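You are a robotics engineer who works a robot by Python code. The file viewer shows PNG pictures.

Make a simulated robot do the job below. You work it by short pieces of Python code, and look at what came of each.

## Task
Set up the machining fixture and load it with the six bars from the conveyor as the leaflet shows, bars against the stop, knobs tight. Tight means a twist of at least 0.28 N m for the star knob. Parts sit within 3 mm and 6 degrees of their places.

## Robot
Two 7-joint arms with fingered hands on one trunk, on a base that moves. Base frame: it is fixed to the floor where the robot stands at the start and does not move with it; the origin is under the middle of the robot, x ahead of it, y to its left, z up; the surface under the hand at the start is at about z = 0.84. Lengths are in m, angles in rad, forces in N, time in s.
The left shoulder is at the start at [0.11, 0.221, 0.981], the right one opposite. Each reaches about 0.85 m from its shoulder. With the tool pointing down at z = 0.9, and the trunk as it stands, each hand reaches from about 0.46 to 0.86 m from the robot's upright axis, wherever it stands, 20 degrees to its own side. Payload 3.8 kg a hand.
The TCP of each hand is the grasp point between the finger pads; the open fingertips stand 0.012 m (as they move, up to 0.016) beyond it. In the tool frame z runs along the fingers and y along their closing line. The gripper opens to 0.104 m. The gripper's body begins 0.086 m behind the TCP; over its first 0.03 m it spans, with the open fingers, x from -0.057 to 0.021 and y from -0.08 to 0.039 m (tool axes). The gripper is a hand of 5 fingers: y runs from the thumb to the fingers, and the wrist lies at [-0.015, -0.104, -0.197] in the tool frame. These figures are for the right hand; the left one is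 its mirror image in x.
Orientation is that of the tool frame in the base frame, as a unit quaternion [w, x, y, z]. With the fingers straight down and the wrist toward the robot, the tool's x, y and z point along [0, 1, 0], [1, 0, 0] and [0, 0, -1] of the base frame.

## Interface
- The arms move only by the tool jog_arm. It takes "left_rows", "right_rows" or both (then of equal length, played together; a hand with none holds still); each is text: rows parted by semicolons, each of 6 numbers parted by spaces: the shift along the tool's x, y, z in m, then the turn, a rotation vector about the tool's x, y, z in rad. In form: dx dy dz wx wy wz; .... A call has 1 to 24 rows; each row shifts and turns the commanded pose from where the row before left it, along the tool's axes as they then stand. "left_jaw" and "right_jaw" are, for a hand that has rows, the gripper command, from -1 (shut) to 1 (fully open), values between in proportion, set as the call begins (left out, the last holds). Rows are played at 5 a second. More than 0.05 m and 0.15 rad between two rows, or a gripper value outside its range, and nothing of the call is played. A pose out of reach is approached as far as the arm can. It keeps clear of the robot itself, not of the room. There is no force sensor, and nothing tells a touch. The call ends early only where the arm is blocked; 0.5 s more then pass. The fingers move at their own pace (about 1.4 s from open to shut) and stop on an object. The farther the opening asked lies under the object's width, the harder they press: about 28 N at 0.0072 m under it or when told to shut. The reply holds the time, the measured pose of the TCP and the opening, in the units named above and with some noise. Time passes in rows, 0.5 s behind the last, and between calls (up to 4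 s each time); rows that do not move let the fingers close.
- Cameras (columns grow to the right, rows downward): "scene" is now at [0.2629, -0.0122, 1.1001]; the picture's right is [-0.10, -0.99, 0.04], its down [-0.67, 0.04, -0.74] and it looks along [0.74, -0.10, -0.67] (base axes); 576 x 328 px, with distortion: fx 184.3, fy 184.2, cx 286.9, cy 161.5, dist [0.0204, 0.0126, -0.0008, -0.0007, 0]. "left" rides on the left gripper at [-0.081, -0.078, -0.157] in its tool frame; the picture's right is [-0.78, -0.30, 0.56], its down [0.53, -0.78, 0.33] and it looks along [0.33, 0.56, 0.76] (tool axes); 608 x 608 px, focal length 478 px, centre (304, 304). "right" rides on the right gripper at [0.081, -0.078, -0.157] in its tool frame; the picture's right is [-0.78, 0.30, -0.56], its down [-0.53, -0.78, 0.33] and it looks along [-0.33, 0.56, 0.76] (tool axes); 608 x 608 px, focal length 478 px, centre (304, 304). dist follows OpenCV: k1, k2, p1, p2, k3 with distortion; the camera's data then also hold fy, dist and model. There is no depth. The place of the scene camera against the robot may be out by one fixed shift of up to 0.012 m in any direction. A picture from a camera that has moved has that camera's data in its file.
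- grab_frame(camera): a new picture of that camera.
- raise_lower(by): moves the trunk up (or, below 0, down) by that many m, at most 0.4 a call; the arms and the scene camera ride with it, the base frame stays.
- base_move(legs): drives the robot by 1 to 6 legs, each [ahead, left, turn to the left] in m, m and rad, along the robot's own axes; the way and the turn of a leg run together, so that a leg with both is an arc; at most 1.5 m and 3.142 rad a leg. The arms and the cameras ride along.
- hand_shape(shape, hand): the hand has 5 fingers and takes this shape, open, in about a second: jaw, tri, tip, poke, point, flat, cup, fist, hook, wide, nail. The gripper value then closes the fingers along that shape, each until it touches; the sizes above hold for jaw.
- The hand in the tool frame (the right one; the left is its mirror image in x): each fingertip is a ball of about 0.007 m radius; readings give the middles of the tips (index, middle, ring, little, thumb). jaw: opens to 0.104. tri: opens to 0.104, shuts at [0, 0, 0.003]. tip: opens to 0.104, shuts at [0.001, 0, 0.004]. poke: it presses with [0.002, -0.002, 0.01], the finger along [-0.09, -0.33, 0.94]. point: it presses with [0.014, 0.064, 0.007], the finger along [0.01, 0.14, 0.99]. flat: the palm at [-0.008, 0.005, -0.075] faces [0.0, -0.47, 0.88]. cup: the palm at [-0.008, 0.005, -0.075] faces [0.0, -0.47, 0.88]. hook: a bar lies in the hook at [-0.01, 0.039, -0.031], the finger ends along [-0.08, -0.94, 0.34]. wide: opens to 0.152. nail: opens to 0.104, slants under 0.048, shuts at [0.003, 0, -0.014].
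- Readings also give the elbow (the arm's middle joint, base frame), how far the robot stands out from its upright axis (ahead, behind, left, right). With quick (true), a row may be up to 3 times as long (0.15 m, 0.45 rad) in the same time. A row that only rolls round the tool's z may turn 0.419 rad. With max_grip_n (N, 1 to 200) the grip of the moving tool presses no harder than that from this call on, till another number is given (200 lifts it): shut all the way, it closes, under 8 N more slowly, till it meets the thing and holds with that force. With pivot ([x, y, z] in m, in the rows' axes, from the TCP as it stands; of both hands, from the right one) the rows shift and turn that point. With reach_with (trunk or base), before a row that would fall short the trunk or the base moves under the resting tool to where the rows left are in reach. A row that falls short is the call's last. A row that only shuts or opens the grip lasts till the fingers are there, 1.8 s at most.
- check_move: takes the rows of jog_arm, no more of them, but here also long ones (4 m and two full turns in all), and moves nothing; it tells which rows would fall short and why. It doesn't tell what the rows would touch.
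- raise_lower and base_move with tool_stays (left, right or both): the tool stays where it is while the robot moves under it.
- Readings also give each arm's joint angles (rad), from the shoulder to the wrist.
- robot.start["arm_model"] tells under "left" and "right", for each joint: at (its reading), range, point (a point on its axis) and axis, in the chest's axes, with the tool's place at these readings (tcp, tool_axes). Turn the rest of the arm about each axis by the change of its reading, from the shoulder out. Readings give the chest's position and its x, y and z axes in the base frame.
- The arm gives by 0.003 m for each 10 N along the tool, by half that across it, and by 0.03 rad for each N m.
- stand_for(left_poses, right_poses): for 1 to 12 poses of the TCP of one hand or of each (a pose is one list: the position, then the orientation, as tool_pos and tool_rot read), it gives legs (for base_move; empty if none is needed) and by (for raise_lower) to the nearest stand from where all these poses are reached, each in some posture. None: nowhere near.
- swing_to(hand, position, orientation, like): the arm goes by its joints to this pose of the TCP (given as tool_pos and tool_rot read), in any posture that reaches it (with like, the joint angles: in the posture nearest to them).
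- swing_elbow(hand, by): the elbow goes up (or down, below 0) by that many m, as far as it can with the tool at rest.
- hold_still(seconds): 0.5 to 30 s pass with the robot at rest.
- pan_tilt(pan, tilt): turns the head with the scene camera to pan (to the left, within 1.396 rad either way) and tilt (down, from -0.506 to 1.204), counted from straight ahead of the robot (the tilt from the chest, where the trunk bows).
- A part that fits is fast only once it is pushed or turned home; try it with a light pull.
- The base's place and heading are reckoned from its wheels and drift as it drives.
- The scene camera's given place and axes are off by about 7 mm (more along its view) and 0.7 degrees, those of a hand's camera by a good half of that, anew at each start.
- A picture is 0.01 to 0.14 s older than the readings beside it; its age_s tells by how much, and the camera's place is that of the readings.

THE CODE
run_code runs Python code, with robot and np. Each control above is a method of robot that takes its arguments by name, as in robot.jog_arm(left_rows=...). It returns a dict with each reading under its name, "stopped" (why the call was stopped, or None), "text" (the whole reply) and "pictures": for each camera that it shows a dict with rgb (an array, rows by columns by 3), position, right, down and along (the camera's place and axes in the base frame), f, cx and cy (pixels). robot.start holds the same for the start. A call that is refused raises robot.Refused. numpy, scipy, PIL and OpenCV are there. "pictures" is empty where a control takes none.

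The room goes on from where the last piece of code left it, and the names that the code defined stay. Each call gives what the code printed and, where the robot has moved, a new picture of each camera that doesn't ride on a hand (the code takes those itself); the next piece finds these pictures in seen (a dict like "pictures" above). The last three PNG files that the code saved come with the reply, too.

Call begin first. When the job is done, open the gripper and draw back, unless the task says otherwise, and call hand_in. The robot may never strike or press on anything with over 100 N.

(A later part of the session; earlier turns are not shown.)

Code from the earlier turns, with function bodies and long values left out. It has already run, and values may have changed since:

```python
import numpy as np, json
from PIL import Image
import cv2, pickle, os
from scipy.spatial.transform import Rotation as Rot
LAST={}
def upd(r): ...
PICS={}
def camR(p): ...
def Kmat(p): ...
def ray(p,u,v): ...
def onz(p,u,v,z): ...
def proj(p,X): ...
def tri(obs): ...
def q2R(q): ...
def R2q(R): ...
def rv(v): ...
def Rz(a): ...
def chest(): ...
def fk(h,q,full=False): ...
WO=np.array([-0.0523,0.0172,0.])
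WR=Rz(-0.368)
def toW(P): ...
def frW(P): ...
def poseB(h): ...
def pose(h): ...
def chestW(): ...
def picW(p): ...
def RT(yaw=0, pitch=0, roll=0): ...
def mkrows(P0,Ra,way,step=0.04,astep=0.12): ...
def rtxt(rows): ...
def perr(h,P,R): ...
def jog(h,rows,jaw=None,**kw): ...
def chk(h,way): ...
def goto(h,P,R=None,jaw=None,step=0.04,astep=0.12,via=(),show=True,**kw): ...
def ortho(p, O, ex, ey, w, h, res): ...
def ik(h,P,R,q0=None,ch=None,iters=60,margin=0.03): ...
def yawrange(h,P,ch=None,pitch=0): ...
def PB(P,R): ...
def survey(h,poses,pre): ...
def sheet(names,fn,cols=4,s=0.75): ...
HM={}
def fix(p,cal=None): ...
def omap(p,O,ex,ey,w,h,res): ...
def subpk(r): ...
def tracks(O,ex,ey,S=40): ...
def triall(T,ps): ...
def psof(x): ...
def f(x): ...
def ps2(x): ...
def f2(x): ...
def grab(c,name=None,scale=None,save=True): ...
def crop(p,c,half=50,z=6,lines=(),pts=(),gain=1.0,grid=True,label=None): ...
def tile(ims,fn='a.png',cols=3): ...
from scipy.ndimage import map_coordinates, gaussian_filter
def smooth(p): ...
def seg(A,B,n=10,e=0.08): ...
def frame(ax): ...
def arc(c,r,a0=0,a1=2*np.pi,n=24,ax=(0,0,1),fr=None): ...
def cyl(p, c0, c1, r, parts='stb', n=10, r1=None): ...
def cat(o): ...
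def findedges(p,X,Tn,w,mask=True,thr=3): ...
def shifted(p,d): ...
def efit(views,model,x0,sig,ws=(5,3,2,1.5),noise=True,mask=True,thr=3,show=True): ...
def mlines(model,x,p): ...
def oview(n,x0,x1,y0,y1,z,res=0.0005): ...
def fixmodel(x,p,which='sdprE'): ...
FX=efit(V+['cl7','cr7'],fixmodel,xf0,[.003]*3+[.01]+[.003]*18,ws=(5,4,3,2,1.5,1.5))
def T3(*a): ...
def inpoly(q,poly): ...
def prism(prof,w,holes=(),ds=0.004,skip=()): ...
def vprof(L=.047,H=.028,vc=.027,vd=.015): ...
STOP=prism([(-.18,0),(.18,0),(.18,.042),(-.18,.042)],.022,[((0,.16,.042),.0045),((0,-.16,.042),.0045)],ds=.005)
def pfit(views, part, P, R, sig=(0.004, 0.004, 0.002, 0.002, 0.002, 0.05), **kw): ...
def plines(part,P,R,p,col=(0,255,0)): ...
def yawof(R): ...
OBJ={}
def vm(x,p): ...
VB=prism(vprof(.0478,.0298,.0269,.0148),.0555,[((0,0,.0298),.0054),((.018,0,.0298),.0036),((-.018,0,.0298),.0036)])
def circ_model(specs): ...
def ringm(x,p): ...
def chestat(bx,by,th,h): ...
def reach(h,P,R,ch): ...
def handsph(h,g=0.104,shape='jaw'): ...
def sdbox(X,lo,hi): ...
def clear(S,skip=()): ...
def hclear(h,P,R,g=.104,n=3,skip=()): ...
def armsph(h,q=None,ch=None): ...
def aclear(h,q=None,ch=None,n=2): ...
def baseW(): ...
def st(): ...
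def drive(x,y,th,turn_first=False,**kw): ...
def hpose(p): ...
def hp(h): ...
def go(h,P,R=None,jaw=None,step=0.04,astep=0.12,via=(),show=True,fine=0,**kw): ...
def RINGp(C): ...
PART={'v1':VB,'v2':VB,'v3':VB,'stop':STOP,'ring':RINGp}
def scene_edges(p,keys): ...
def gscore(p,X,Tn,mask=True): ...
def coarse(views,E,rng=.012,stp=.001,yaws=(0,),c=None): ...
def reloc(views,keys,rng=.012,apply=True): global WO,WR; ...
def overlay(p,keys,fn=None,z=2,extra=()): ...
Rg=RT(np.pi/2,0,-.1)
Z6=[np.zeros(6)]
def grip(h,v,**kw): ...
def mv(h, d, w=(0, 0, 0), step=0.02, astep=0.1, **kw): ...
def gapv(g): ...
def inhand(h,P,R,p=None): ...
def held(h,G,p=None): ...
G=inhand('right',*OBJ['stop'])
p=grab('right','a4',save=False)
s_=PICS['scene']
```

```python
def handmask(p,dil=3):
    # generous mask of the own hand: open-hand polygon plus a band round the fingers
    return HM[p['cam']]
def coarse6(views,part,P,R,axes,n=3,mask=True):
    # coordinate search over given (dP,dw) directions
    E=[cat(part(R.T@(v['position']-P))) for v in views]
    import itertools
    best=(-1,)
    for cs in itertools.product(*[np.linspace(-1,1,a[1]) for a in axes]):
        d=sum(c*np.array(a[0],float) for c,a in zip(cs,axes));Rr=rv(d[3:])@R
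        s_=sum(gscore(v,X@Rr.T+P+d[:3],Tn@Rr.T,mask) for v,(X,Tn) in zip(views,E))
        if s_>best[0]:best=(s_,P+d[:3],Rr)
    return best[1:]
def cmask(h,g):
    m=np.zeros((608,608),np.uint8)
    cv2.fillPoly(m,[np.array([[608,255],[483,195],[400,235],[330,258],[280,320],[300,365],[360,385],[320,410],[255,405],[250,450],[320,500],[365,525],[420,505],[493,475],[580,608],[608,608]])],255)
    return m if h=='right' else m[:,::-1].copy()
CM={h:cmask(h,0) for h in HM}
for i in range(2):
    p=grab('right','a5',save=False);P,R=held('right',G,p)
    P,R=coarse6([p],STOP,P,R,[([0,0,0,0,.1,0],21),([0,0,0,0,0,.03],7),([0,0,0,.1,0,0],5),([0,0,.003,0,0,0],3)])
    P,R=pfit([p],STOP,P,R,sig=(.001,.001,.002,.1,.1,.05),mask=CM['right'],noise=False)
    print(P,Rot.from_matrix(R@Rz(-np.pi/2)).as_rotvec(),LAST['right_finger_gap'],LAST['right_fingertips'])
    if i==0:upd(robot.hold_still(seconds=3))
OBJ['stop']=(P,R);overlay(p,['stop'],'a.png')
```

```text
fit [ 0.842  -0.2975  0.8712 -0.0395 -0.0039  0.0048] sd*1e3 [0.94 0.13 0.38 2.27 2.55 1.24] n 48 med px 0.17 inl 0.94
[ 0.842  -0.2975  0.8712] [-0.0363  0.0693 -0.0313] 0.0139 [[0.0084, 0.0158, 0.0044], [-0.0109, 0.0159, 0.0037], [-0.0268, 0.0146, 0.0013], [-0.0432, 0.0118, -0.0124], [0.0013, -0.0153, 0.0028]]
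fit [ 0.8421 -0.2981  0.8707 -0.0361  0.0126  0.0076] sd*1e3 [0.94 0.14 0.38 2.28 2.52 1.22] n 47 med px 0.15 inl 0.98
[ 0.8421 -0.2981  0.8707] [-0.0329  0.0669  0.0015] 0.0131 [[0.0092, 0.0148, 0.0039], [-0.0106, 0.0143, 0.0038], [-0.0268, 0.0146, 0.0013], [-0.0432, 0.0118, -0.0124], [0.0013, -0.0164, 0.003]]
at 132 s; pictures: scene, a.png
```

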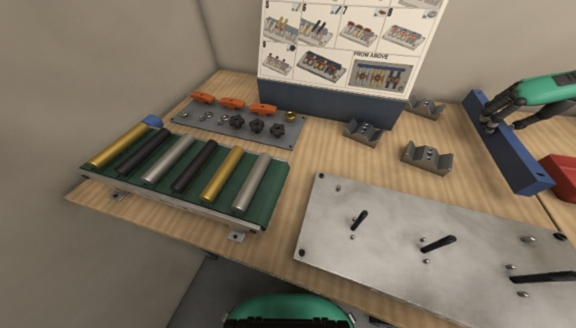

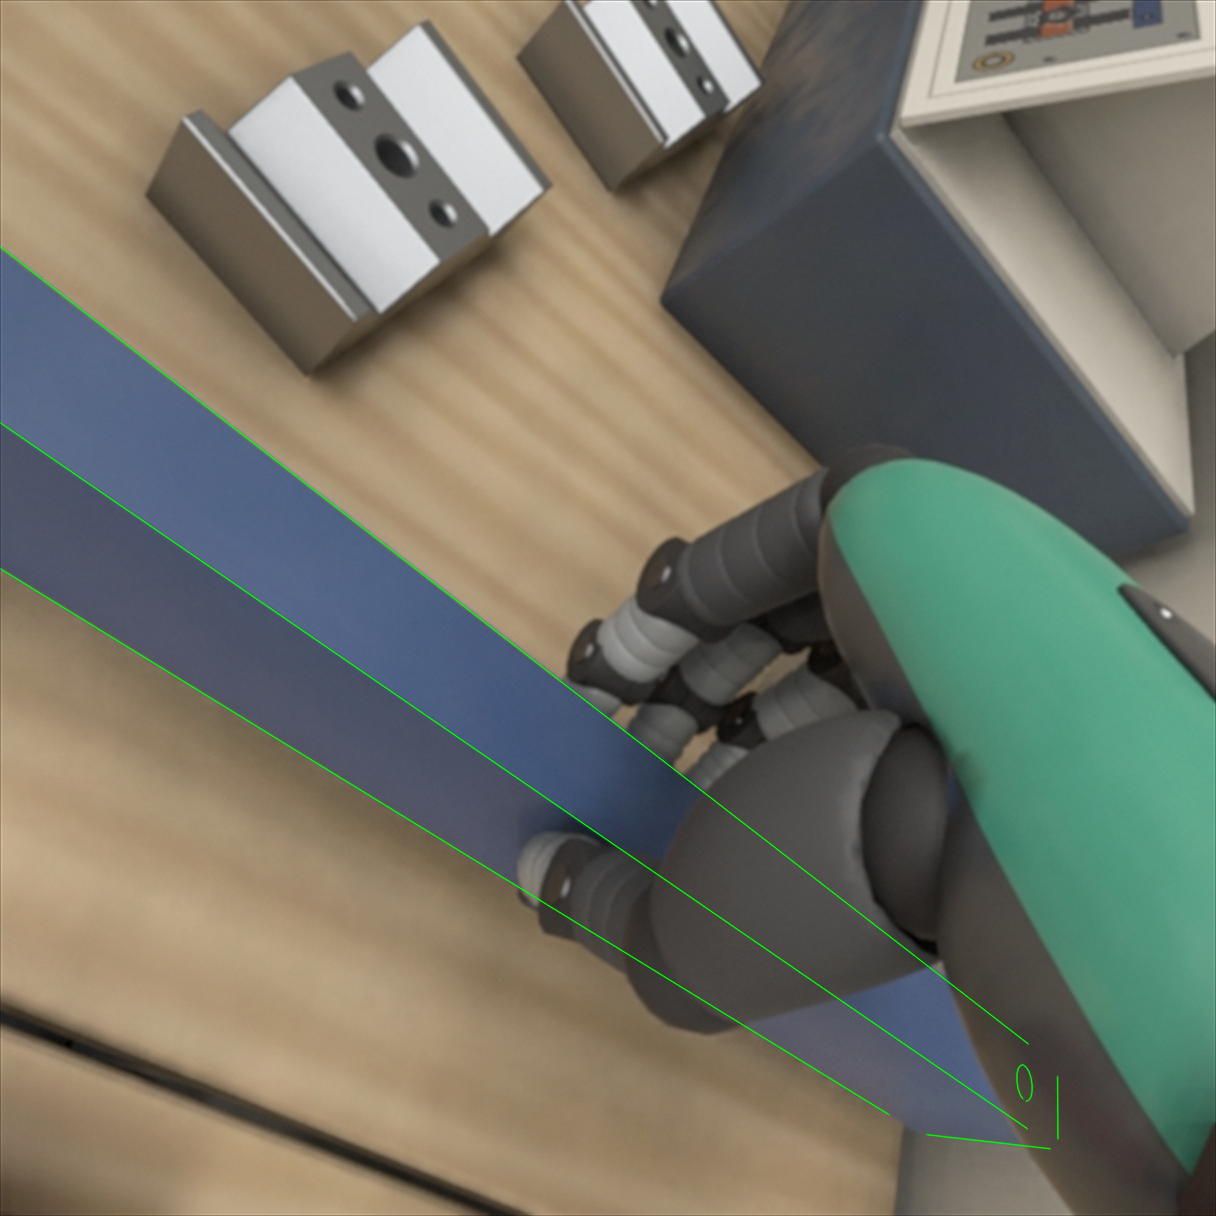

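```python
def stopfit(name='a5',show=False):
    global G
    p=grab('right',name,save=False);P,R=held('right',G,p);ax=R[:,0];up=R[:,2];lg=R[:,1]
    P,R=coarse6([p],STOP,P,R,[(np.r_[0,0,0,.06*ax],13),(np.r_[0,0,0,.04*up],9),(np.r_[0,0,0,.04*lg],3),(np.r_[.002*up,0,0,0],3)])
    P,R=pfit([p],STOP,P,R,sig=(.001,.001,.002,.1,.1,.05),mask=CM['right'],noise=False,show=show)
    G=inhand('right',P,R,p);OBJ['stop']=(P,R)
    print(P,'long axis',R[:,1],'up',R[:,2],'G',G[0],Rot.from_matrix(G[1]@G00[1].T).as_rotvec(),LAST['right_finger_gap'],'res %.2f'%np.median(np.abs(efit.r)))
G00=G;G=inhand('right',P,R,p)
for i in range(5):
    upd(robot.hold_still(seconds=1.5));stopfit()
print(LAST['right_fingertips'])
```

```text
[ 0.8421 -0.2971  0.8704] long axis [-0.9901  0.0835  0.1129] up [0.1144 0.0135 0.9933] G [ 0.0004 -0.0003  0.0316] [0.0298 0.1093 0.0749] 0.0136 res 0.14
[ 0.842  -0.2972  0.8701] long axis [-0.9913  0.1204  0.0542] up [0.0561 0.0121 0.9984] G [ 0.0005 -0.0002  0.0319] [0.0311 0.0499 0.1129] 0.0135 res 0.21
[ 0.8422 -0.2978  0.8731] long axis [-0.9862  0.1556  0.057 ] up [0.0688 0.0715 0.9951] G [-0.0001 -0.0008  0.0289] [0.0957 0.0574 0.1399] 0.0134 res 0.18
[ 0.8422 -0.2973  0.8718] long axis [-0.9867  0.1522  0.0577] up [0.0743 0.1057 0.9916] G [ 0.0001 -0.0004  0.0302] [0.1296 0.0611 0.1318] 0.0137 res 0.10
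[ 0.8425 -0.2963  0.8763] long axis [-0.9913  0.098   0.0883] up [0.0936 0.0511 0.9943] G [-0.0008  0.0007  0.0258] [0.0685 0.086  0.0847] 0.0137 res 0.28
[[0.0061, 0.0157, 0.0035], [-0.0115, 0.0142, 0.0026], [-0.0281, 0.0125, 0.0], [-0.0432, 0.0118, -0.0124], [0.0003, -0.0162, 0.0028]]
at 140 s; pictures: scene
```

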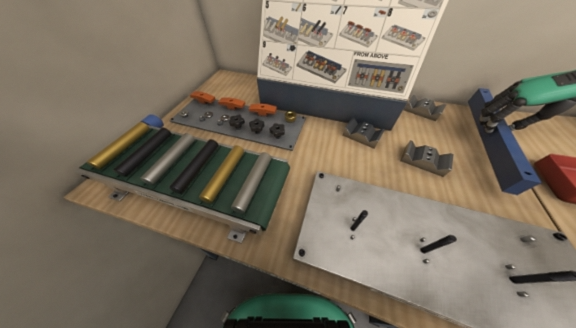

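```python
ims=[];im2=[]
for i in range(6):
    upd(robot.hold_still(seconds=1.0));p=grab('right','a6',save=False);s_=grab('scene',save=False)
    ims.append(cv2.resize(p['rgb'][100:,:],None,fx=.5,fy=.5,interpolation=cv2.INTER_AREA));im2.append(crop(s_,(500,145),76,2,grid=False))
    print(LAST['right_finger_gap'],np.array(LAST['right_fingertips']).ravel()*1000)
tile(ims+im2,cols=6)
```

```text
0.0132 [  8.6  15.9   4.4 -10.   13.9   3.4 -28.1  12.5   0.  -43.2  11.8 -12.4   1.8 -16.    3.1]
0.0136 [ 12.   11.9   4.2 -10.   13.9   3.4 -27.7  13.2   0.8 -43.2  11.8 -12.4   0.8 -18.3   3.2]
0.0136 [ 12.   11.9   4.2 -10.   13.9   3.4 -27.7  13.2   0.8 -43.2  11.8 -12.4   0.8 -18.3   3.2]
0.0135 [ 11.8  13.2   4.  -10.   13.9   3.4 -27.6  13.8   1.  -43.2  11.8 -12.4   2.  -18.    3.1]
0.0133 [  2.7  16.    3.8 -10.   13.9   3.4 -27.5  10.1  -0.2 -43.2  11.8 -12.4   3.8 -15.3   2.9]
0.0133 [  1.7  16.3   3.7 -10.2  14.8   3.1 -26.8  11.3   1.1 -43.2  11.8 -12.4   1.4 -15.4   1.6]
at 146 s; pictures: scene, a.png
```

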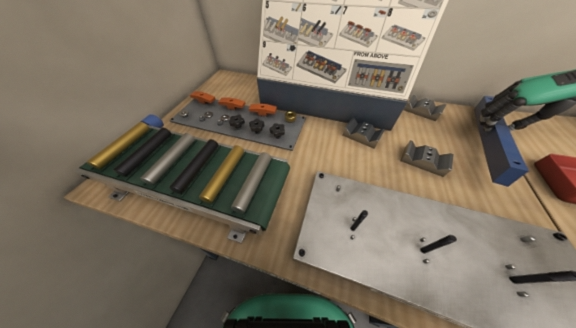

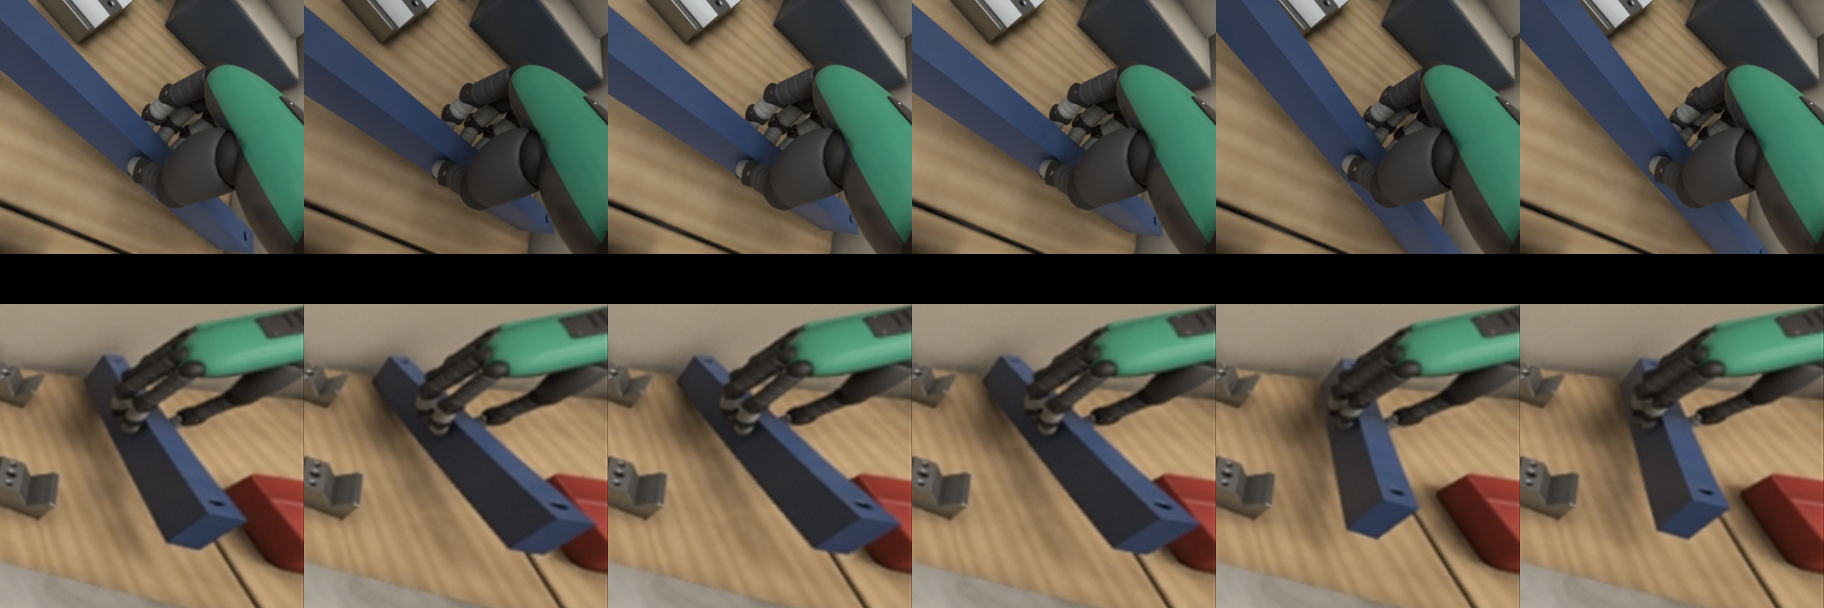

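```python
mv('right',[0,0,-.029],step=.01);upd(robot.hold_still(seconds=1.0))
p=grab('right','a7',save=False);print(LAST['right_finger_gap'],np.array(LAST['right_fingertips']).ravel()*1000)
P,R=coarse6([p],STOP,np.array([.8425,-.296,.8442]),Rz(np.pi/2),[([0,0,0,0,0,.3],61),([0,.005,0,0,0,0],5)])
P,R=pfit([p],STOP,P,R,sig=(.001,.003,.0005,.003,.003,.05),mask=CM['right'],noise=False);OBJ['stop']=(P,R);print(P,yawof(R)-np.pi/2,hpose(p)[0])
overlay(p,['stop','v2'],'a.png',z=1)
```

```text
0.013 [  4.6  15.8   4.9  -9.4  15.2   2.4 -27.   11.8   1.2 -43.2  11.8 -12.4   0.5 -16.3   3.4]
fit [ 0.8425 -0.2954  0.8442 -0.0003  0.0001  0.0015] sd*1e3 [0.76 0.25 0.4  2.97 2.64 1.94] n 26 med px 0.10 inl 0.73
[ 0.8425 -0.2954  0.8442] -0.1485372159681151 [ 0.8398 -0.296   0.8767]
at 148 s; pictures: scene, a.png
```

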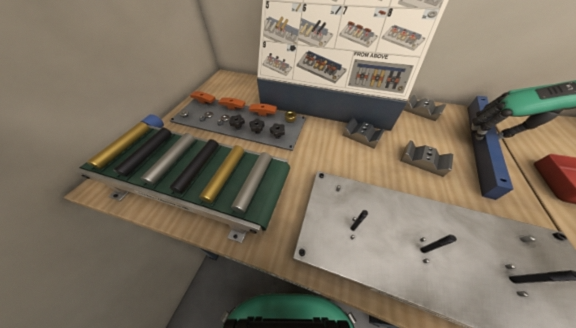

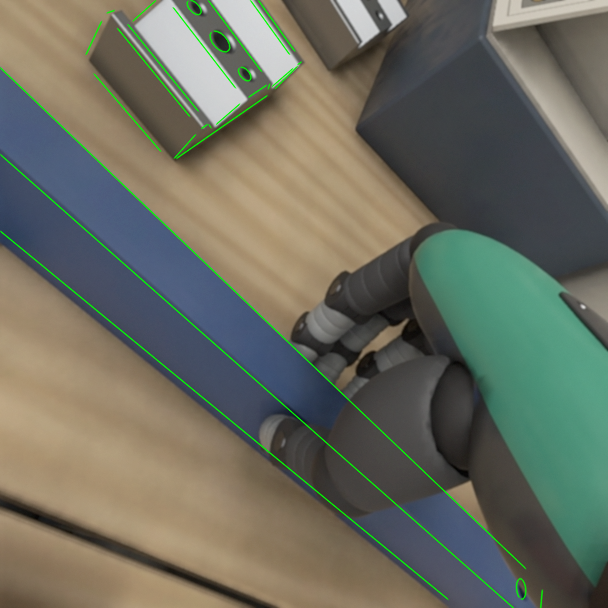

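```python
def camdev(p,keys,mask=True,show=False):
    p=PICS[p] if isinstance(p,str) else p;X,Tn=scene_edges(p,keys);c=X.mean(0)
    def model(x,p):R=rv(x[3:]);return [((X-c)@R.T+c+x[:3],Tn@R.T)]
    return efit([p],model,np.zeros(6),[.003]*3+[.01]*3,noise=False,ws=(8,5,3,2,1.5),mask=mask,show=show)
for n in['a2','a3','a4','a5','a7']: print(n,camdev(n,['v2'])*1000)
grip('right',.1);p=grab('right','a8',save=False);print('a8',camdev('a8',['v2'])*1000,hpose(p)[0])
P,R=coarse6([p],STOP,np.array([.8425,-.296,.8442]),Rz(np.pi/2),[([0,0,0,0,0,.3],61),([0,.005,0,0,0,0],5)])
P,R=pfit([p],STOP,P,R,sig=(.001,.003,.0005,.003,.003,.05),mask=CM['right'],noise=False);OBJ['stop']=(P,R);print(P,yawof(R)-np.pi/2)
overlay(p,['stop','v2'],'a.png',z=1)
```

```text
a2 [ 0.6419  1.7414 -1.8362  4.1763 -1.4361 -4.2611]
a3 [ 1.2688  1.4629 -1.1     3.5093 -0.7834 -6.0634]
a4 [ 1.1895  1.5566 -1.3797  6.8099  0.8281 -5.9572]
a5 [ 1.0836  1.4982 -1.4585  7.4268  1.0793 -6.29  ]
a7 [ 1.3749  3.1056 -1.0247  1.9761  0.6282 -4.9568]
gap 0.0565 [[0.006, 0.0364, 0.0047], [-0.011, 0.0355, 0.0035], [-0.0272, 0.0351, 0.0016], [-0.0428, 0.0386, -0.0119], [-0.0004, -0.0351, 0.0035]]
a8 [ 0.9656  3.4632 -2.5066  2.538   0.4304 -4.0668] [ 0.8398 -0.2955  0.8735]
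fit [ 0.8409 -0.2992  0.8436 -0.0063  0.003  -0.0158] sd*1e3 [0.66 0.11 0.27 1.98 1.99 1.18] n 56 med px 0.16 inl 0.93
[ 0.8409 -0.2992  0.8436] -0.1458186420580161
at 150 s; pictures: scene, a.png
```

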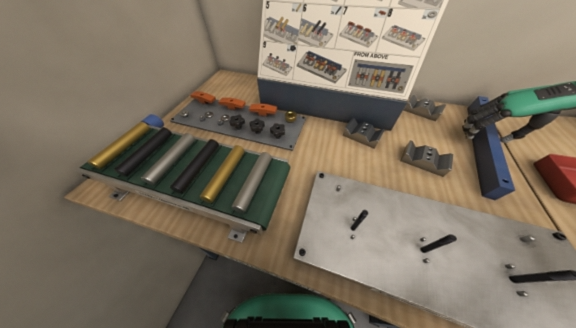

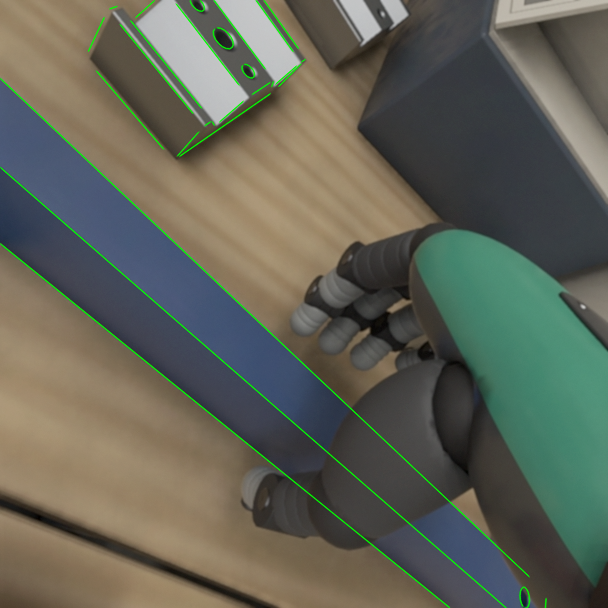

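```python
P,R=OBJ['stop'];a=yawof(R);Rg=RT(a,0,-.03)
go('right',np.r_[P[:2],.866]+Rg[:,0]*0.004,Rg,step=.01)
grip('right',gapv(.016));upd(robot.hold_still(seconds=.5));G=inhand('right',P,R);G00=G
mv('right',[0,0,.012],step=.006)
for i in range(5):
    upd(robot.hold_still(seconds=.7));stopfit();print(np.array(LAST['right_fingertips'])[:,1]*1000)
overlay('a5',['stop','v2'],'a.png',z=1)
```

```text
right at [ 0.8378 -0.3002  0.866 ] err [ 0.9 -1.6  0.1] [-0.02  0.06 -0.2 ] gap 0.0565 q [1.101, 1.04, -0.44, 0.88, 1.627, -1.655, -1.442] [('stud3', 60), ('plate', 84)]
gap 0.0184 [[0.0057, 0.0149, 0.0026], [-0.0118, 0.014, 0.0041], [-0.0275, 0.0157, -0.0006], [-0.0427, 0.0156, -0.0117], [0.0002, -0.0171, 0.0029]]
[ 0.8412 -0.3027  0.8519] long axis [-0.9867  0.1603 -0.0286] up [-0.0329 -0.0238  0.9992] G [-0.0021 -0.0007  0.0263] [-0.0334 -0.0288  0.0104] 0.0169 res 0.72
[ 15.3  15.2  15.5  11.  -17.1]
[ 0.8402 -0.3014  0.845 ] long axis [-0.983   0.1835 -0.0018] up [-0.0001  0.0095  1.    ] G [-0.0016 -0.0019  0.0348] [ 0.0057 -0.0032  0.0339] 0.0185 res 0.06
[ 15.3  15.7  14.   11.  -17.9]
[ 0.8402 -0.3012  0.8448] long axis [-0.983   0.1834 -0.0015] up [0.0004 0.0101 0.9999] G [-0.0015 -0.0015  0.0353] [ 0.0063 -0.0028  0.0333] 0.0161 res 0.05
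[ 15.5  15.7  15.   10.5 -17.9]
[ 0.8401 -0.3013  0.8448] long axis [-0.983   0.1835 -0.0015] up [0.0003 0.0101 0.9999] G [-0.0015 -0.0016  0.0353] [ 0.0059 -0.0027  0.0331] 0.0182 res 0.05
[ 16.3  15.7  16.6  10.5 -17.9]
[ 0.8396 -0.302   0.8436] long axis [-0.9832  0.1825 -0.0029] up [-0.0007  0.0117  0.9999] G [-0.0016 -0.0018  0.0356] [ 0.0066 -0.0032  0.0333] 0.0161 res 0.07
[ 14.7  15.5  16.6  10.5 -17.9]
at 158 s; pictures: scene, a.png
```

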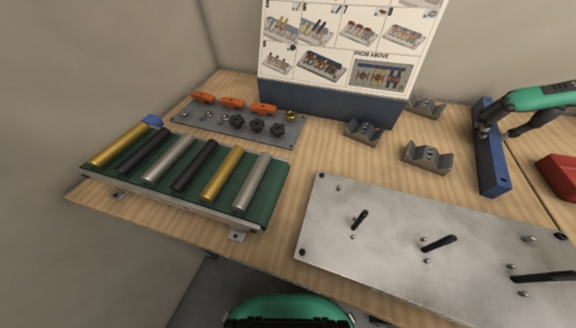

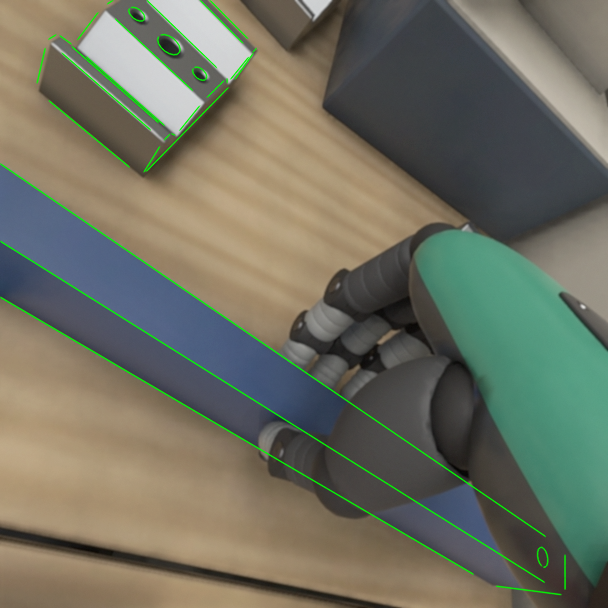

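```python
grip('right',.0);p=grab('right','a8',save=False)
P,R=pfit([p],STOP,np.r_[OBJ['stop'][0][:2],.8442],Rz(yawof(OBJ['stop'][1])),sig=(.001,.003,.0005,.003,.003,.05),mask=CM['right'],noise=False);a=yawof(R);print(P,a-np.pi/2)
OBJ['stop']=(np.r_[P[:2],.8442],Rz(a));Rg=RT(a,0,-.05)
Pg=np.r_[P[:2],.871]+Rg[:,0]*0.004
go('right',Pg,Rg,step=.01)
Rf=RT(0,0,-.05);Pf=np.array([.652,-.116,.871])
way=[(Pg+[0,0,.07],Rg),(Pf+[0,0,.07],Rf),(Pf+[0,0,.002],Rf)]
print(chk('right',way))
q=None
for t in np.linspace(0,1,6):
    Pm=way[0][0]*(1-t)+way[1][0]*t;q,e=ik('right',Pm,RT(a*(1-t),0,-.05),q);print(q,e,aclear('right',q))
q,e=ik('right',Pf,Rf,q);print(q,e,aclear('right',q),hclear('right',Pf,Rf,.05))
```

```text
gap 0.0505 [[0.0051, 0.0333, 0.0036], [-0.0105, 0.0332, 0.0055], [-0.0266, 0.0346, 0.0001], [-0.0421, 0.0357, -0.0117], [-0.0004, -0.0343, 0.0028]]
fit [ 0.8404 -0.3023  0.8449 -0.0075 -0.0006  0.0009] sd*1e3 [0.79 0.16 0.32 1.91 2.21 1.  ] n 46 med px 0.14 inl 0.93
[ 0.8404 -0.3023  0.8449] -0.18274211157824571
right at [ 0.8355 -0.3009  0.8697] err [-0.9  0.6 -1.1] [0.54 0.05 0.35] gap 0.0508 q [1.045, 1.072, -0.407, 0.939, 1.653, -1.623, -1.408] [('stud3', 66), ('plate', 83)]
every row is in reach
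right fingertips at the last pose, as now bent (base frame): [[0.551, -0.329, 0.869], [0.545, -0.345, 0.869], [0.541, -0.36, 0.874], [0.538, -0.374, 0.887], [0.487, -0.31, 0.87]]
[ 1.2118  1.0802 -0.4245  0.9577  1.6095 -1.7408 -1.3125] 0.0 [('stud3', 80), ('plate', 107)]
[ 0.7297  1.3568 -0.2418  1.4689  1.8017 -1.3797 -0.856 ] 0.0 [('stud3', 127), ('plate', 128)]
[ 0.4109  1.9193 -0.3473  1.8393  2.1522 -0.7709 -0.5478] 0.0 [('stud3', 197), ('plate', 229)]
[ 0.3425  2.2616 -0.3938  2.1348  2.0349 -0.4351  0.0173] 0.0 [('stud3', 199), ('stud2', 229)]
[ 0.2726  2.5309 -0.2977  2.3619  1.5332 -0.354   0.9834] 0.0 [('stud3', 180), ('stud2', 183)]
[ 0.2187  2.5356 -0.0489  2.4833  1.3896 -0.6764  1.5538] 0.005637133437481752 [('stud2', 164), ('stud3', 194)]
[-0.0607  2.5356 -0.0496  2.4833  0.9501 -0.6676  1.9603] 0.006672535065142495 [('stud2', 97), ('stud1', 138)] [('plate', 3), ('table', 16), ('stud2', 81)]
at 161 s; pictures: scene
```

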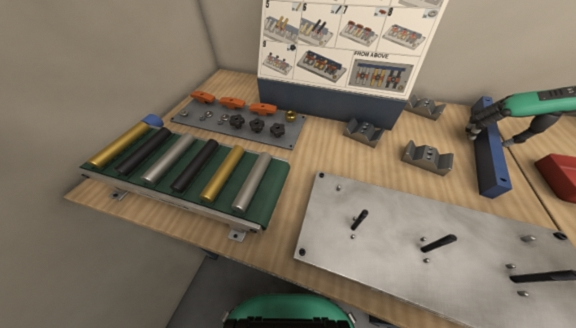

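```python
go('right',Pg+[0,0,.05],Rg,step=.02)
upd(robot.raise_lower(by=0.07,tool_stays='right'));upd(robot.swing_elbow(hand='right',by=0.05));st()
print(chk('right',[(Pg,Rg)]+way))
q=None
for t in np.linspace(0,1,6):
    Pm=way[0][0]*(1-t)+way[1][0]*t;q,e=ik('right',Pm,RT(a*(1-t),0,-.05),q);print(q,e,aclear('right',q))
q,e=ik('right',Pf,Rf,q);print(q,e,aclear('right',q))
```

```text
right at [ 0.8373 -0.3018  0.9239] err [ 0.9 -0.2  3.1] [ 0.09 -0.04 -0.13] gap 0.0508 q [1.164, 1.077, -0.408, 0.955, 1.611, -1.712, -1.335] [('stud3', 76), ('plate', 100)]
left [0.6296 0.3432 1.3085] z [ 0.0951  0.0361 -0.9948] gap 0.1038 q [1.805, 0.504, -0.723, 1.557, 0.958, -2.007, 0.681] elb [0.3567 0.4542 1.2334] [('lwall', 87), ('conv', 254)] [('lwall', 204), ('leaf', 309)]
right [ 0.8375 -0.3018  0.9224] z [ 0.0495 -0.0157 -0.9986] gap 0.0508 q [1.384, 1.101, -1.239, 0.757, 2.066, -1.414, -1.532] elb [ 0.4963 -0.354   1.1429] [('stud3', 156), ('back', 177)] [('table', 67), ('back', 150)]
base [0.1723 0.0362 0.3076] chest [0.1744 0.0349 1.1817] pitch 0.108 trunk [-0.253, 0.203] out [0.601, 0.363, 0.424, 0.674] t 165.3
every row is in reach
right fingertips at the last pose, as now bent (base frame): [[0.55, -0.328, 0.87], [0.544, -0.344, 0.869], [0.54, -0.359, 0.875], [0.537, -0.373, 0.888], [0.486, -0.31, 0.871]]
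[ 1.4165  1.1125 -1.2347  0.7732  2.0585 -1.4446 -1.5066] 0.0 [('stud3', 162), ('back', 178)]
[ 1.3092  1.4035 -1.2519  1.3603  2.0296 -1.084  -1.0194] 0.0 [('stud3', 208), ('plate', 228)]
[ 1.2873  1.5661 -1.2877  1.7486  1.7744 -0.849  -0.4593] 0.0 [('stud3', 210), ('plate', 238)]
[ 1.2699  1.6396 -1.2939  2.0492  1.3457 -0.8163  0.2309] 0.0 [('stud3', 186), ('stud2', 229)]
[ 1.2647  1.6137 -1.2943  2.2764  0.9843 -1.0169  0.8522] 0.0 [('stud3', 169), ('stud2', 183)]
[ 1.265   1.4704 -1.2948  2.4209  0.8039 -1.3712  1.3191] 0.0 [('stud2', 161), ('stud3', 164)]
[ 1.1412  1.4215 -1.411   2.355   0.5866 -1.2622  1.42  ] 0.0 [('stud2', 94), ('stud3', 111)]
at 165 s; pictures: scene
```

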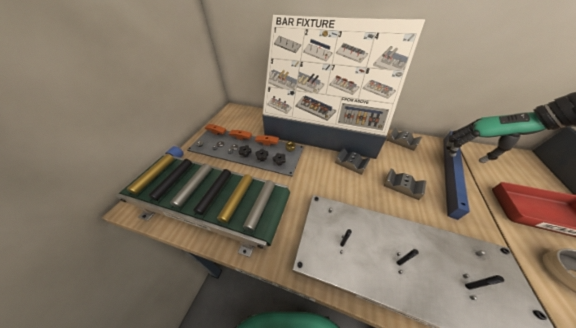

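```python
go('right',Pg,Rg,step=.02)
grip('right',-1)
p0,r0=hp('right');dP=p0-Pg
pts=[(Pg+dP+[0,0,z],r0) for z in(.01,.035,.06)]
for t in np.linspace(0,1,15)[1:]:
    s_=0.5*t+0.5*(3*t*t-2*t**3);pts.append((Pg+dP+(Pf-Pg)*s_+[0,0,.07],Rz(-a*s_)@r0))
pts+=[(Pf+dP+[0,0,z],Rz(-a)@r0) for z in(.055,.035,.018,.008,.002)]
rows=mkrows(p0,r0,pts,step=.049,astep=.149);print(len(rows))
jog('right',rows);upd(robot.hold_still(seconds=.5));p=grab('right','a9',save=False);print(hpose(p)[0],LAST['right_finger_gap']);st()
OBJ['stop']=(np.array([.652,-.12,.8442]),np.eye(3));overlay('a9',['stop','v1','fix_sdpE'],'a.png',z=1)
```

```text
right at [ 0.8379 -0.3003  0.8709] err [1.4 1.3 0.1] [ 0.06  0.16 -0.12] gap 0.0508 q [1.33, 1.042, -1.312, 0.653, 2.161, -1.351, -1.637] [('stud3', 136), ('back', 176)]
gap 0.0128 [[0.0058, 0.0142, 0.0043], [-0.0108, 0.0138, 0.0044], [-0.0283, 0.0126, 0.0014], [-0.0433, 0.0133, -0.0119], [-0.0005, -0.0173, 0.0033]]
22
[ 0.656  -0.114   0.8748] 0.0105
left [0.63   0.3433 1.3084] z [ 0.0951  0.0361 -0.9948] gap 0.1038 q [1.824, 0.497, -0.721, 1.545, 0.96, -2.016, 0.677] elb [0.3592 0.4536 1.2312] [('lwall', 87), ('conv', 253)] [('lwall', 204), ('leaf', 309)]
right [ 0.6557 -0.1163  0.8744] z [ 0.0031 -0.0627 -0.998 ] gap 0.0105 q [1.292, 1.428, -1.532, 2.36, 0.614, -1.265, 1.403] elb [ 0.4257 -0.4133  1.1476] [('stud2', 98), ('stud3', 115)] [('table', 20), ('plate', 27)]
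base [0.1723 0.0362 0.3076] chest [0.176  0.0364 1.1773] pitch 0.113 trunk [-0.253, 0.203] out [0.602, 0.363, 0.423, 0.573] t 173.6
at 174 s; pictures: scene, a.png
```

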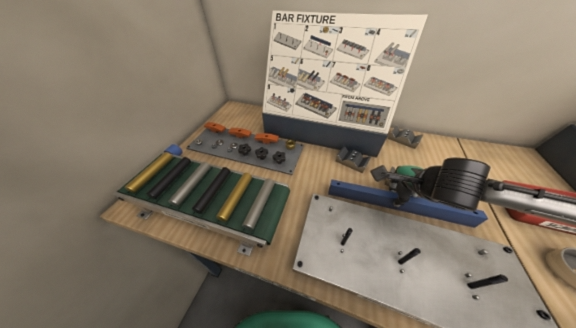

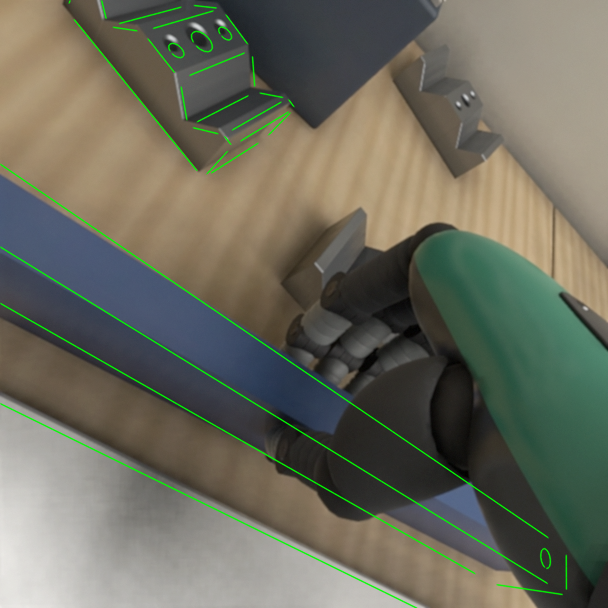

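```python
grip('right',-.05);p=grab('right','b0',save=False);print(camdev('b0',['v1','fix_E'])*1000,hpose(p)[0])
go('right',[.66,-.116,.97],step=.025);p=grab('right','b1',save=False);print(camdev('b1',['v1','v3','fix_Ep'])*1000)
go('right',[.66,-.12,1.06],RT(1.0));p=grab('right','b2',save=False);print(camdev('b2',['v1','v2','ring','fix_Ep'])*1000)
tile([overlay(n,['stop','v1','v2','v3','ring','fix_sdpE'],z=1) for n in['b0','b1','b2']])
```

```text
gap 0.0497 [[0.0055, 0.0322, 0.0035], [-0.0126, 0.0318, 0.004], [-0.0277, 0.0318, -0.0002], [-0.0417, 0.0352, -0.0117], [0.0007, -0.0333, 0.0033]]
[ 0.9507  2.429  -0.2796 -0.2505 -0.5004 -3.0096] [ 0.6538 -0.1145  0.8733]
right at [ 0.6597 -0.117   0.9714] err [-0.3 -1.   1.4] [-0.04  0.    0.04] gap 0.0493 q [1.436, 1.48, -1.337, 2.409, 0.918, -1.41, 1.262] [('stud3', 185), ('stud2', 191)]
[ 1.1315  1.8297  0.2216 -0.8789  1.9764 -3.3302]
right at [ 0.6604 -0.1188  1.0597] err [ 0.4  1.2 -0.3] [ 0.36 -0.18  0.16] gap 0.0493 q [1.532, 1.609, -1.161, 2.138, 1.819, -1.14, -0.164] [('stud3', 239), ('plate', 258)]
[ 0.8943  3.1129 -0.0601 11.0926  3.0337  3.1975]
at 179 s; pictures: scene, a.png
```

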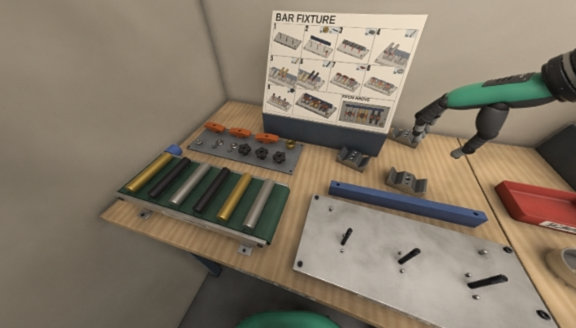

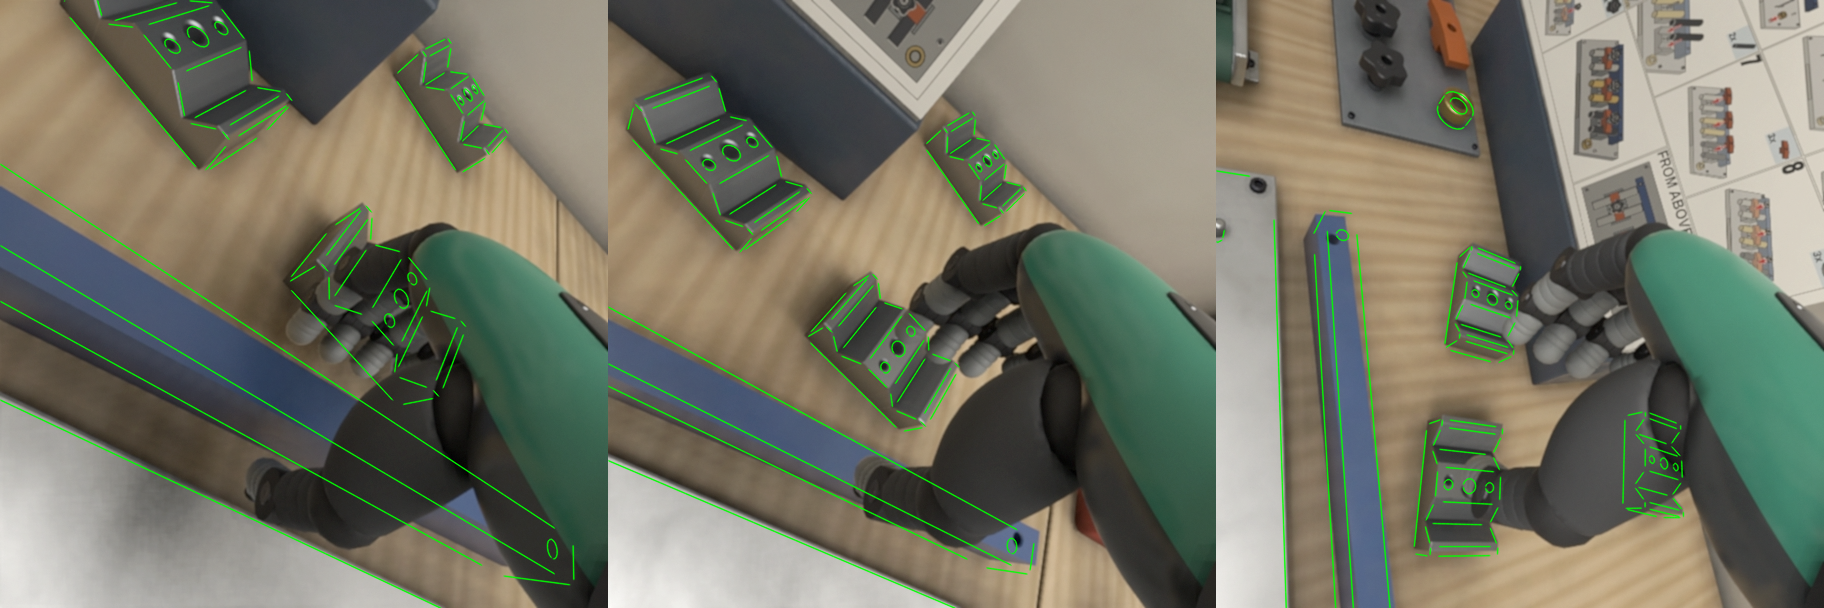

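```python
reloc(['b0','b1','b2'],['v1','v3','ring','fix_Ep'],rng=.004)
P,R=coarse6([PICS['b1'],PICS['b2']],STOP,*OBJ['stop'],[([0,0,0,0,0,.08],17),([.006,0,0,0,0,0],7),([0,.006,0,0,0,0],7)])
OBJ['stop']=pfit(['b0','b1','b2'],STOP,P,R);print(OBJ['stop'][0],yawof(OBJ['stop'][1]))
go('right',[.70,0.0,1.08],RT(np.pi/2,0,-.3))
ims=[];upd(robot.pan_tilt(pan=-0.35,tilt=0.35))
for sh in['tri','tip','nail']:
    upd(robot.hand_shape(shape=sh,hand='right'))
    for g_ in(.046,.03):
        print(sh,g_,end=' ');grip('right',gapv(g_))
    p=grab('right','t_'+sh,save=False);s_=grab('scene',save=False);ims+=[p['rgb'][150:],crop(s_,hp('right')[0]+[0,0,.03],45,5,grid=False)]
tile(ims[::2]+ims[1::2])
```

```text
fit [ 0.0011  0.0023 -0.0001 -0.0035] sd*1e3 [0.31 0.35 0.27 0.62] n 1224 med px 0.25 inl 0.77
fit [ 0.6501 -0.1272  0.8446  0.0009  0.0038  0.0029] sd*1e3 [0.35 0.55 0.43 1.67 1.21 0.81] n 214 med px 0.18 inl 0.96
[ 0.6501 -0.1272  0.8446] 0.04294153852751723
right at [0.7007 0.0004 1.0778] err [ 0.7  0.4 -2.2] [-0.41  0.03 -0.14] gap 0.0493 q [1.606, 1.164, -1.199, 1.957, 1.719, -1.168, -0.569] [('stud3', 193), ('plate', 239)]
tri 0.046 gap 0.0443 [[0.0094, 0.0309, 0.0041], [-0.0078, 0.0306, 0.0042], [-0.0253, -0.0066, -0.0551], [-0.037, -0.0077, -0.062], [-0.0001, -0.0303, 0.004]]
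tri 0.03 gap 0.0295 [[0.0092, 0.0203, 0.0038], [-0.0089, 0.0207, 0.0043], [-0.0253, -0.0066, -0.0551], [-0.037, -0.0077, -0.062], [-0.0001, -0.0208, 0.0027]]
tip 0.046 gap 0.0456 [[0.0008, 0.0299, 0.0044], [-0.0097, -0.0043, -0.0468], [-0.0253, -0.0066, -0.0551], [-0.0361, -0.0077, -0.0617], [-0.0003, -0.0307, 0.0032]]
tip 0.03 gap 0.0286 [[0.0002, 0.0223, 0.0043], [-0.0097, -0.0043, -0.0468], [-0.0253, -0.0066, -0.0551], [-0.0361, -0.0077, -0.0617], [0.0006, -0.0221, 0.0029]]
nail 0.046 gap 0.0392 [[0.0019, 0.0249, -0.0142], [-0.0087, -0.0043, -0.0492], [-0.025, -0.0069, -0.0564], [-0.0362, -0.0087, -0.0628], [0.0015, -0.0254, -0.0154]]
nail 0.03 gap 0.029 [[0.0029, 0.0214, -0.0141], [-0.0092, -0.004, -0.0482], [-0.0259, -0.0074, -0.0561], [-0.0373, -0.0084, -0.0614], [0.0015, -0.0223, -0.0144]]
at 194 s; pictures: scene, a.png
```

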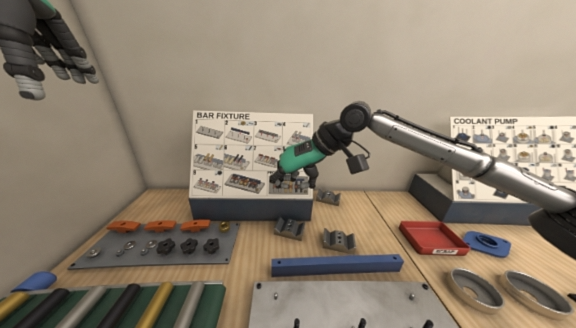

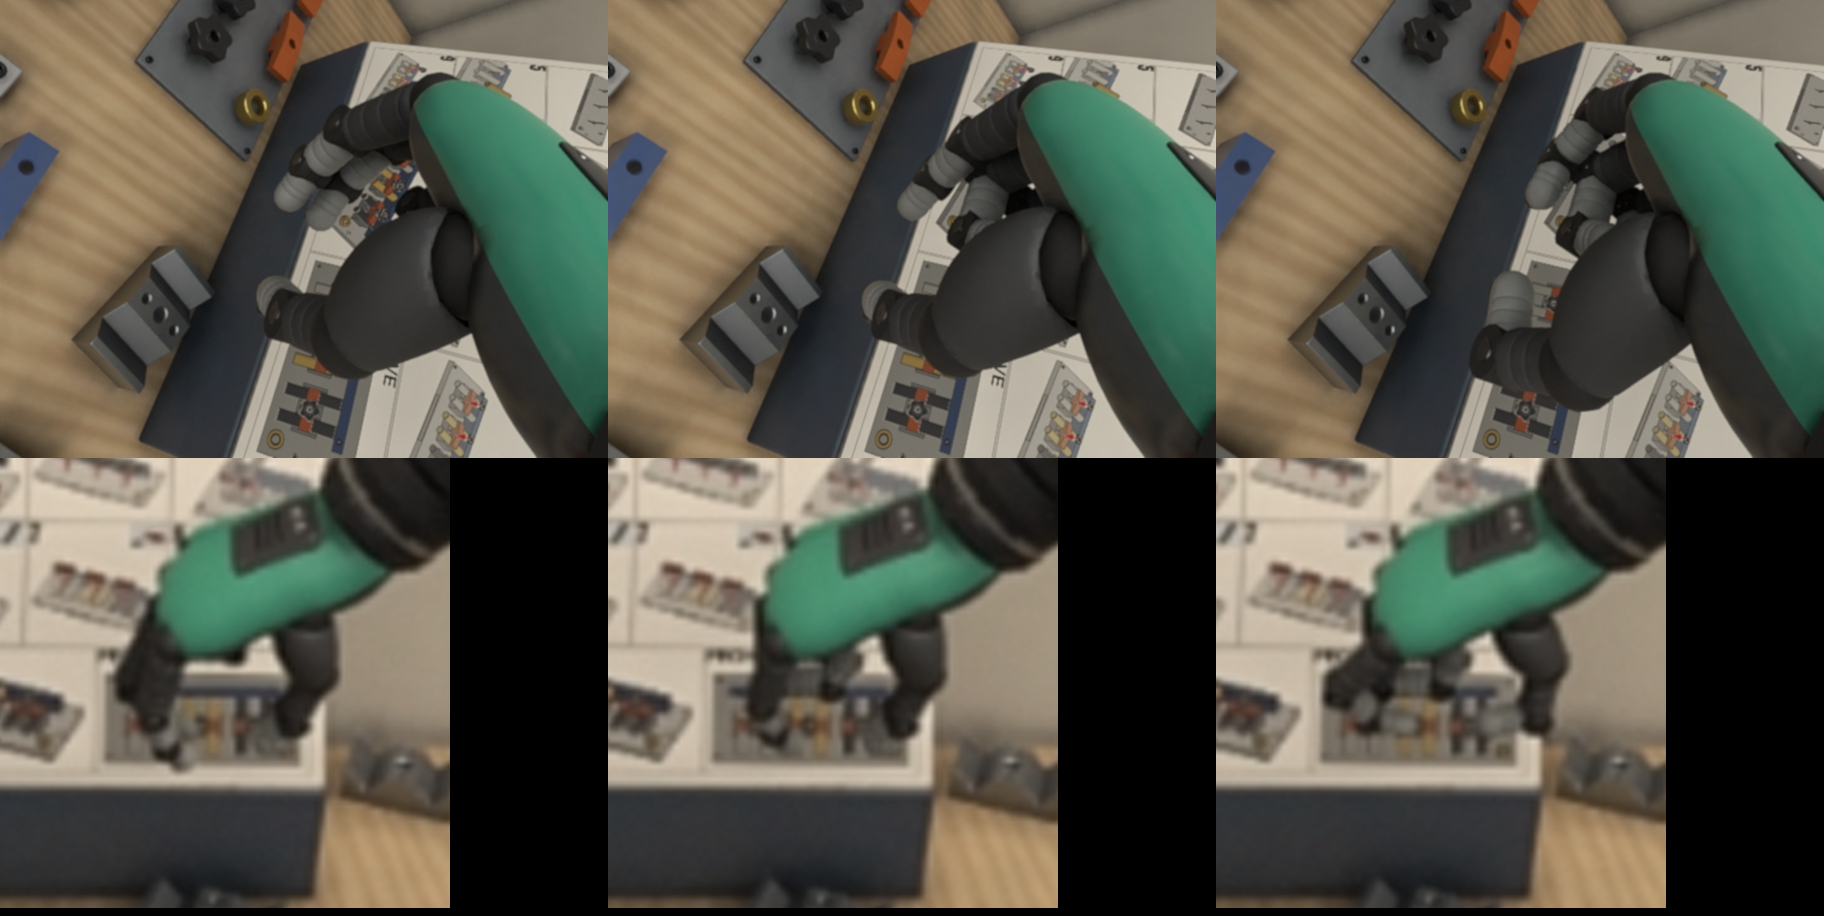

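```python
def handsph(h,g=0.104,shape=None):
    shape=shape or LAST[h+'_shape'];S=[]
    def ln(a,b,r0,r1,n=4):
        for t in np.linspace(0,1,n):S.append(np.r_[np.array(a)*(1-t)+np.array(b)*t,r0*(1-t)+r1*t])
    F={'tri':[(.009,.004),(-.009,.004)],'tip':[(0,.004)],'nail':[(.002,-.014)]}.get(shape,[(.006,.003),(-.011,.004),(-.028,0),(-.043,-.014)])
    for i,kx in enumerate([.01,-.008,-.026,-.043]):
        kn=(kx,.025,-.088)
        if i<len(F):
            x,z=F[i];mid=((x+kx)/2,.03+.31*g,-.04+min(z,0)/2);ln((x,g/2+.007,z),mid,.0075,.011,5);ln(mid,kn,.011,.012)
        else:
            mid=(kx,.022,-.045);ln((kx+.003,-.006,-.052),mid,.008,.011);ln(mid,kn,.011,.012)
    ln((0,-g/2-.008,.003),(0,-.03-.27*g,-.05),.008,.014,5);ln((0,-.03-.27*g,-.05),(0,-.055,-.10),.014,.022)
    ln((-.017,-.005,-.11),(-.015,-.104,-.197),.04,.045,5)
    S.append([.085,-.085,-.166,.036]);S=np.array(S)
    if h=='left':S[:,0]*=-1
    return S
upd(robot.hand_shape(shape='tri',hand='right'));upd(robot.pan_tilt(pan=-0.1,tilt=0.6))
Rg=RT(np.pi/2,0,-.32);Pg=np.array([.7883,.2167,.8652])-Rg@[0,.0005,.004]
for dz in(0,.03,.06,.1):print(hclear('right',Pg+[0,0,dz],Rg,.052))
q,e=ik('right',Pg,Rg);print(q,e,aclear('right',q))
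go('right',Pg+[-.01,0,.09],Rg,jaw=gapv(.054));p=grab('right','b3',save=False)
P,R=pfit([p],RINGp,*OBJ['ring'],sig=(.003,.003,.0003,1e-4,1e-4,1e-4),ws=(8,5,3,2),noise=False,mask=CM['right'])
tile([overlay(p,['ring'],z=1),crop(p,P,50,6,plines(RINGp,P,R,p))])
```

```text
[('stand', 9), ('table', 11), ('leaf', 18)]
[('stand', 12), ('leaf', 16), ('table', 41)]
[('stand', 30), ('leaf', 31), ('table', 71)]
[('stand', 36), ('leaf', 40), ('table', 111)]
[ 1.3814  0.3783 -1.4291  1.1586  1.3948 -0.7791 -0.6424] 0.0 [('stud2', 98), ('leaf', 100)]
right at [0.7767 0.2161 0.959 ] err [-0.3 -0.1  0. ] [-0.17  0.31 -0.11] gap 0.0532 q [1.494, 0.422, -1.361, 1.288, 1.396, -0.944, -0.538] [('stud2', 134), ('stud3', 138)]
fit [ 0.7892  0.2173  0.8556 -0.      0.     -0.    ] sd*1e3 [0.19 0.11 0.28 0.1  0.1  0.1 ] n 47 med px 0.35 inl 0.72
at 198 s; pictures: scene, a.png
```

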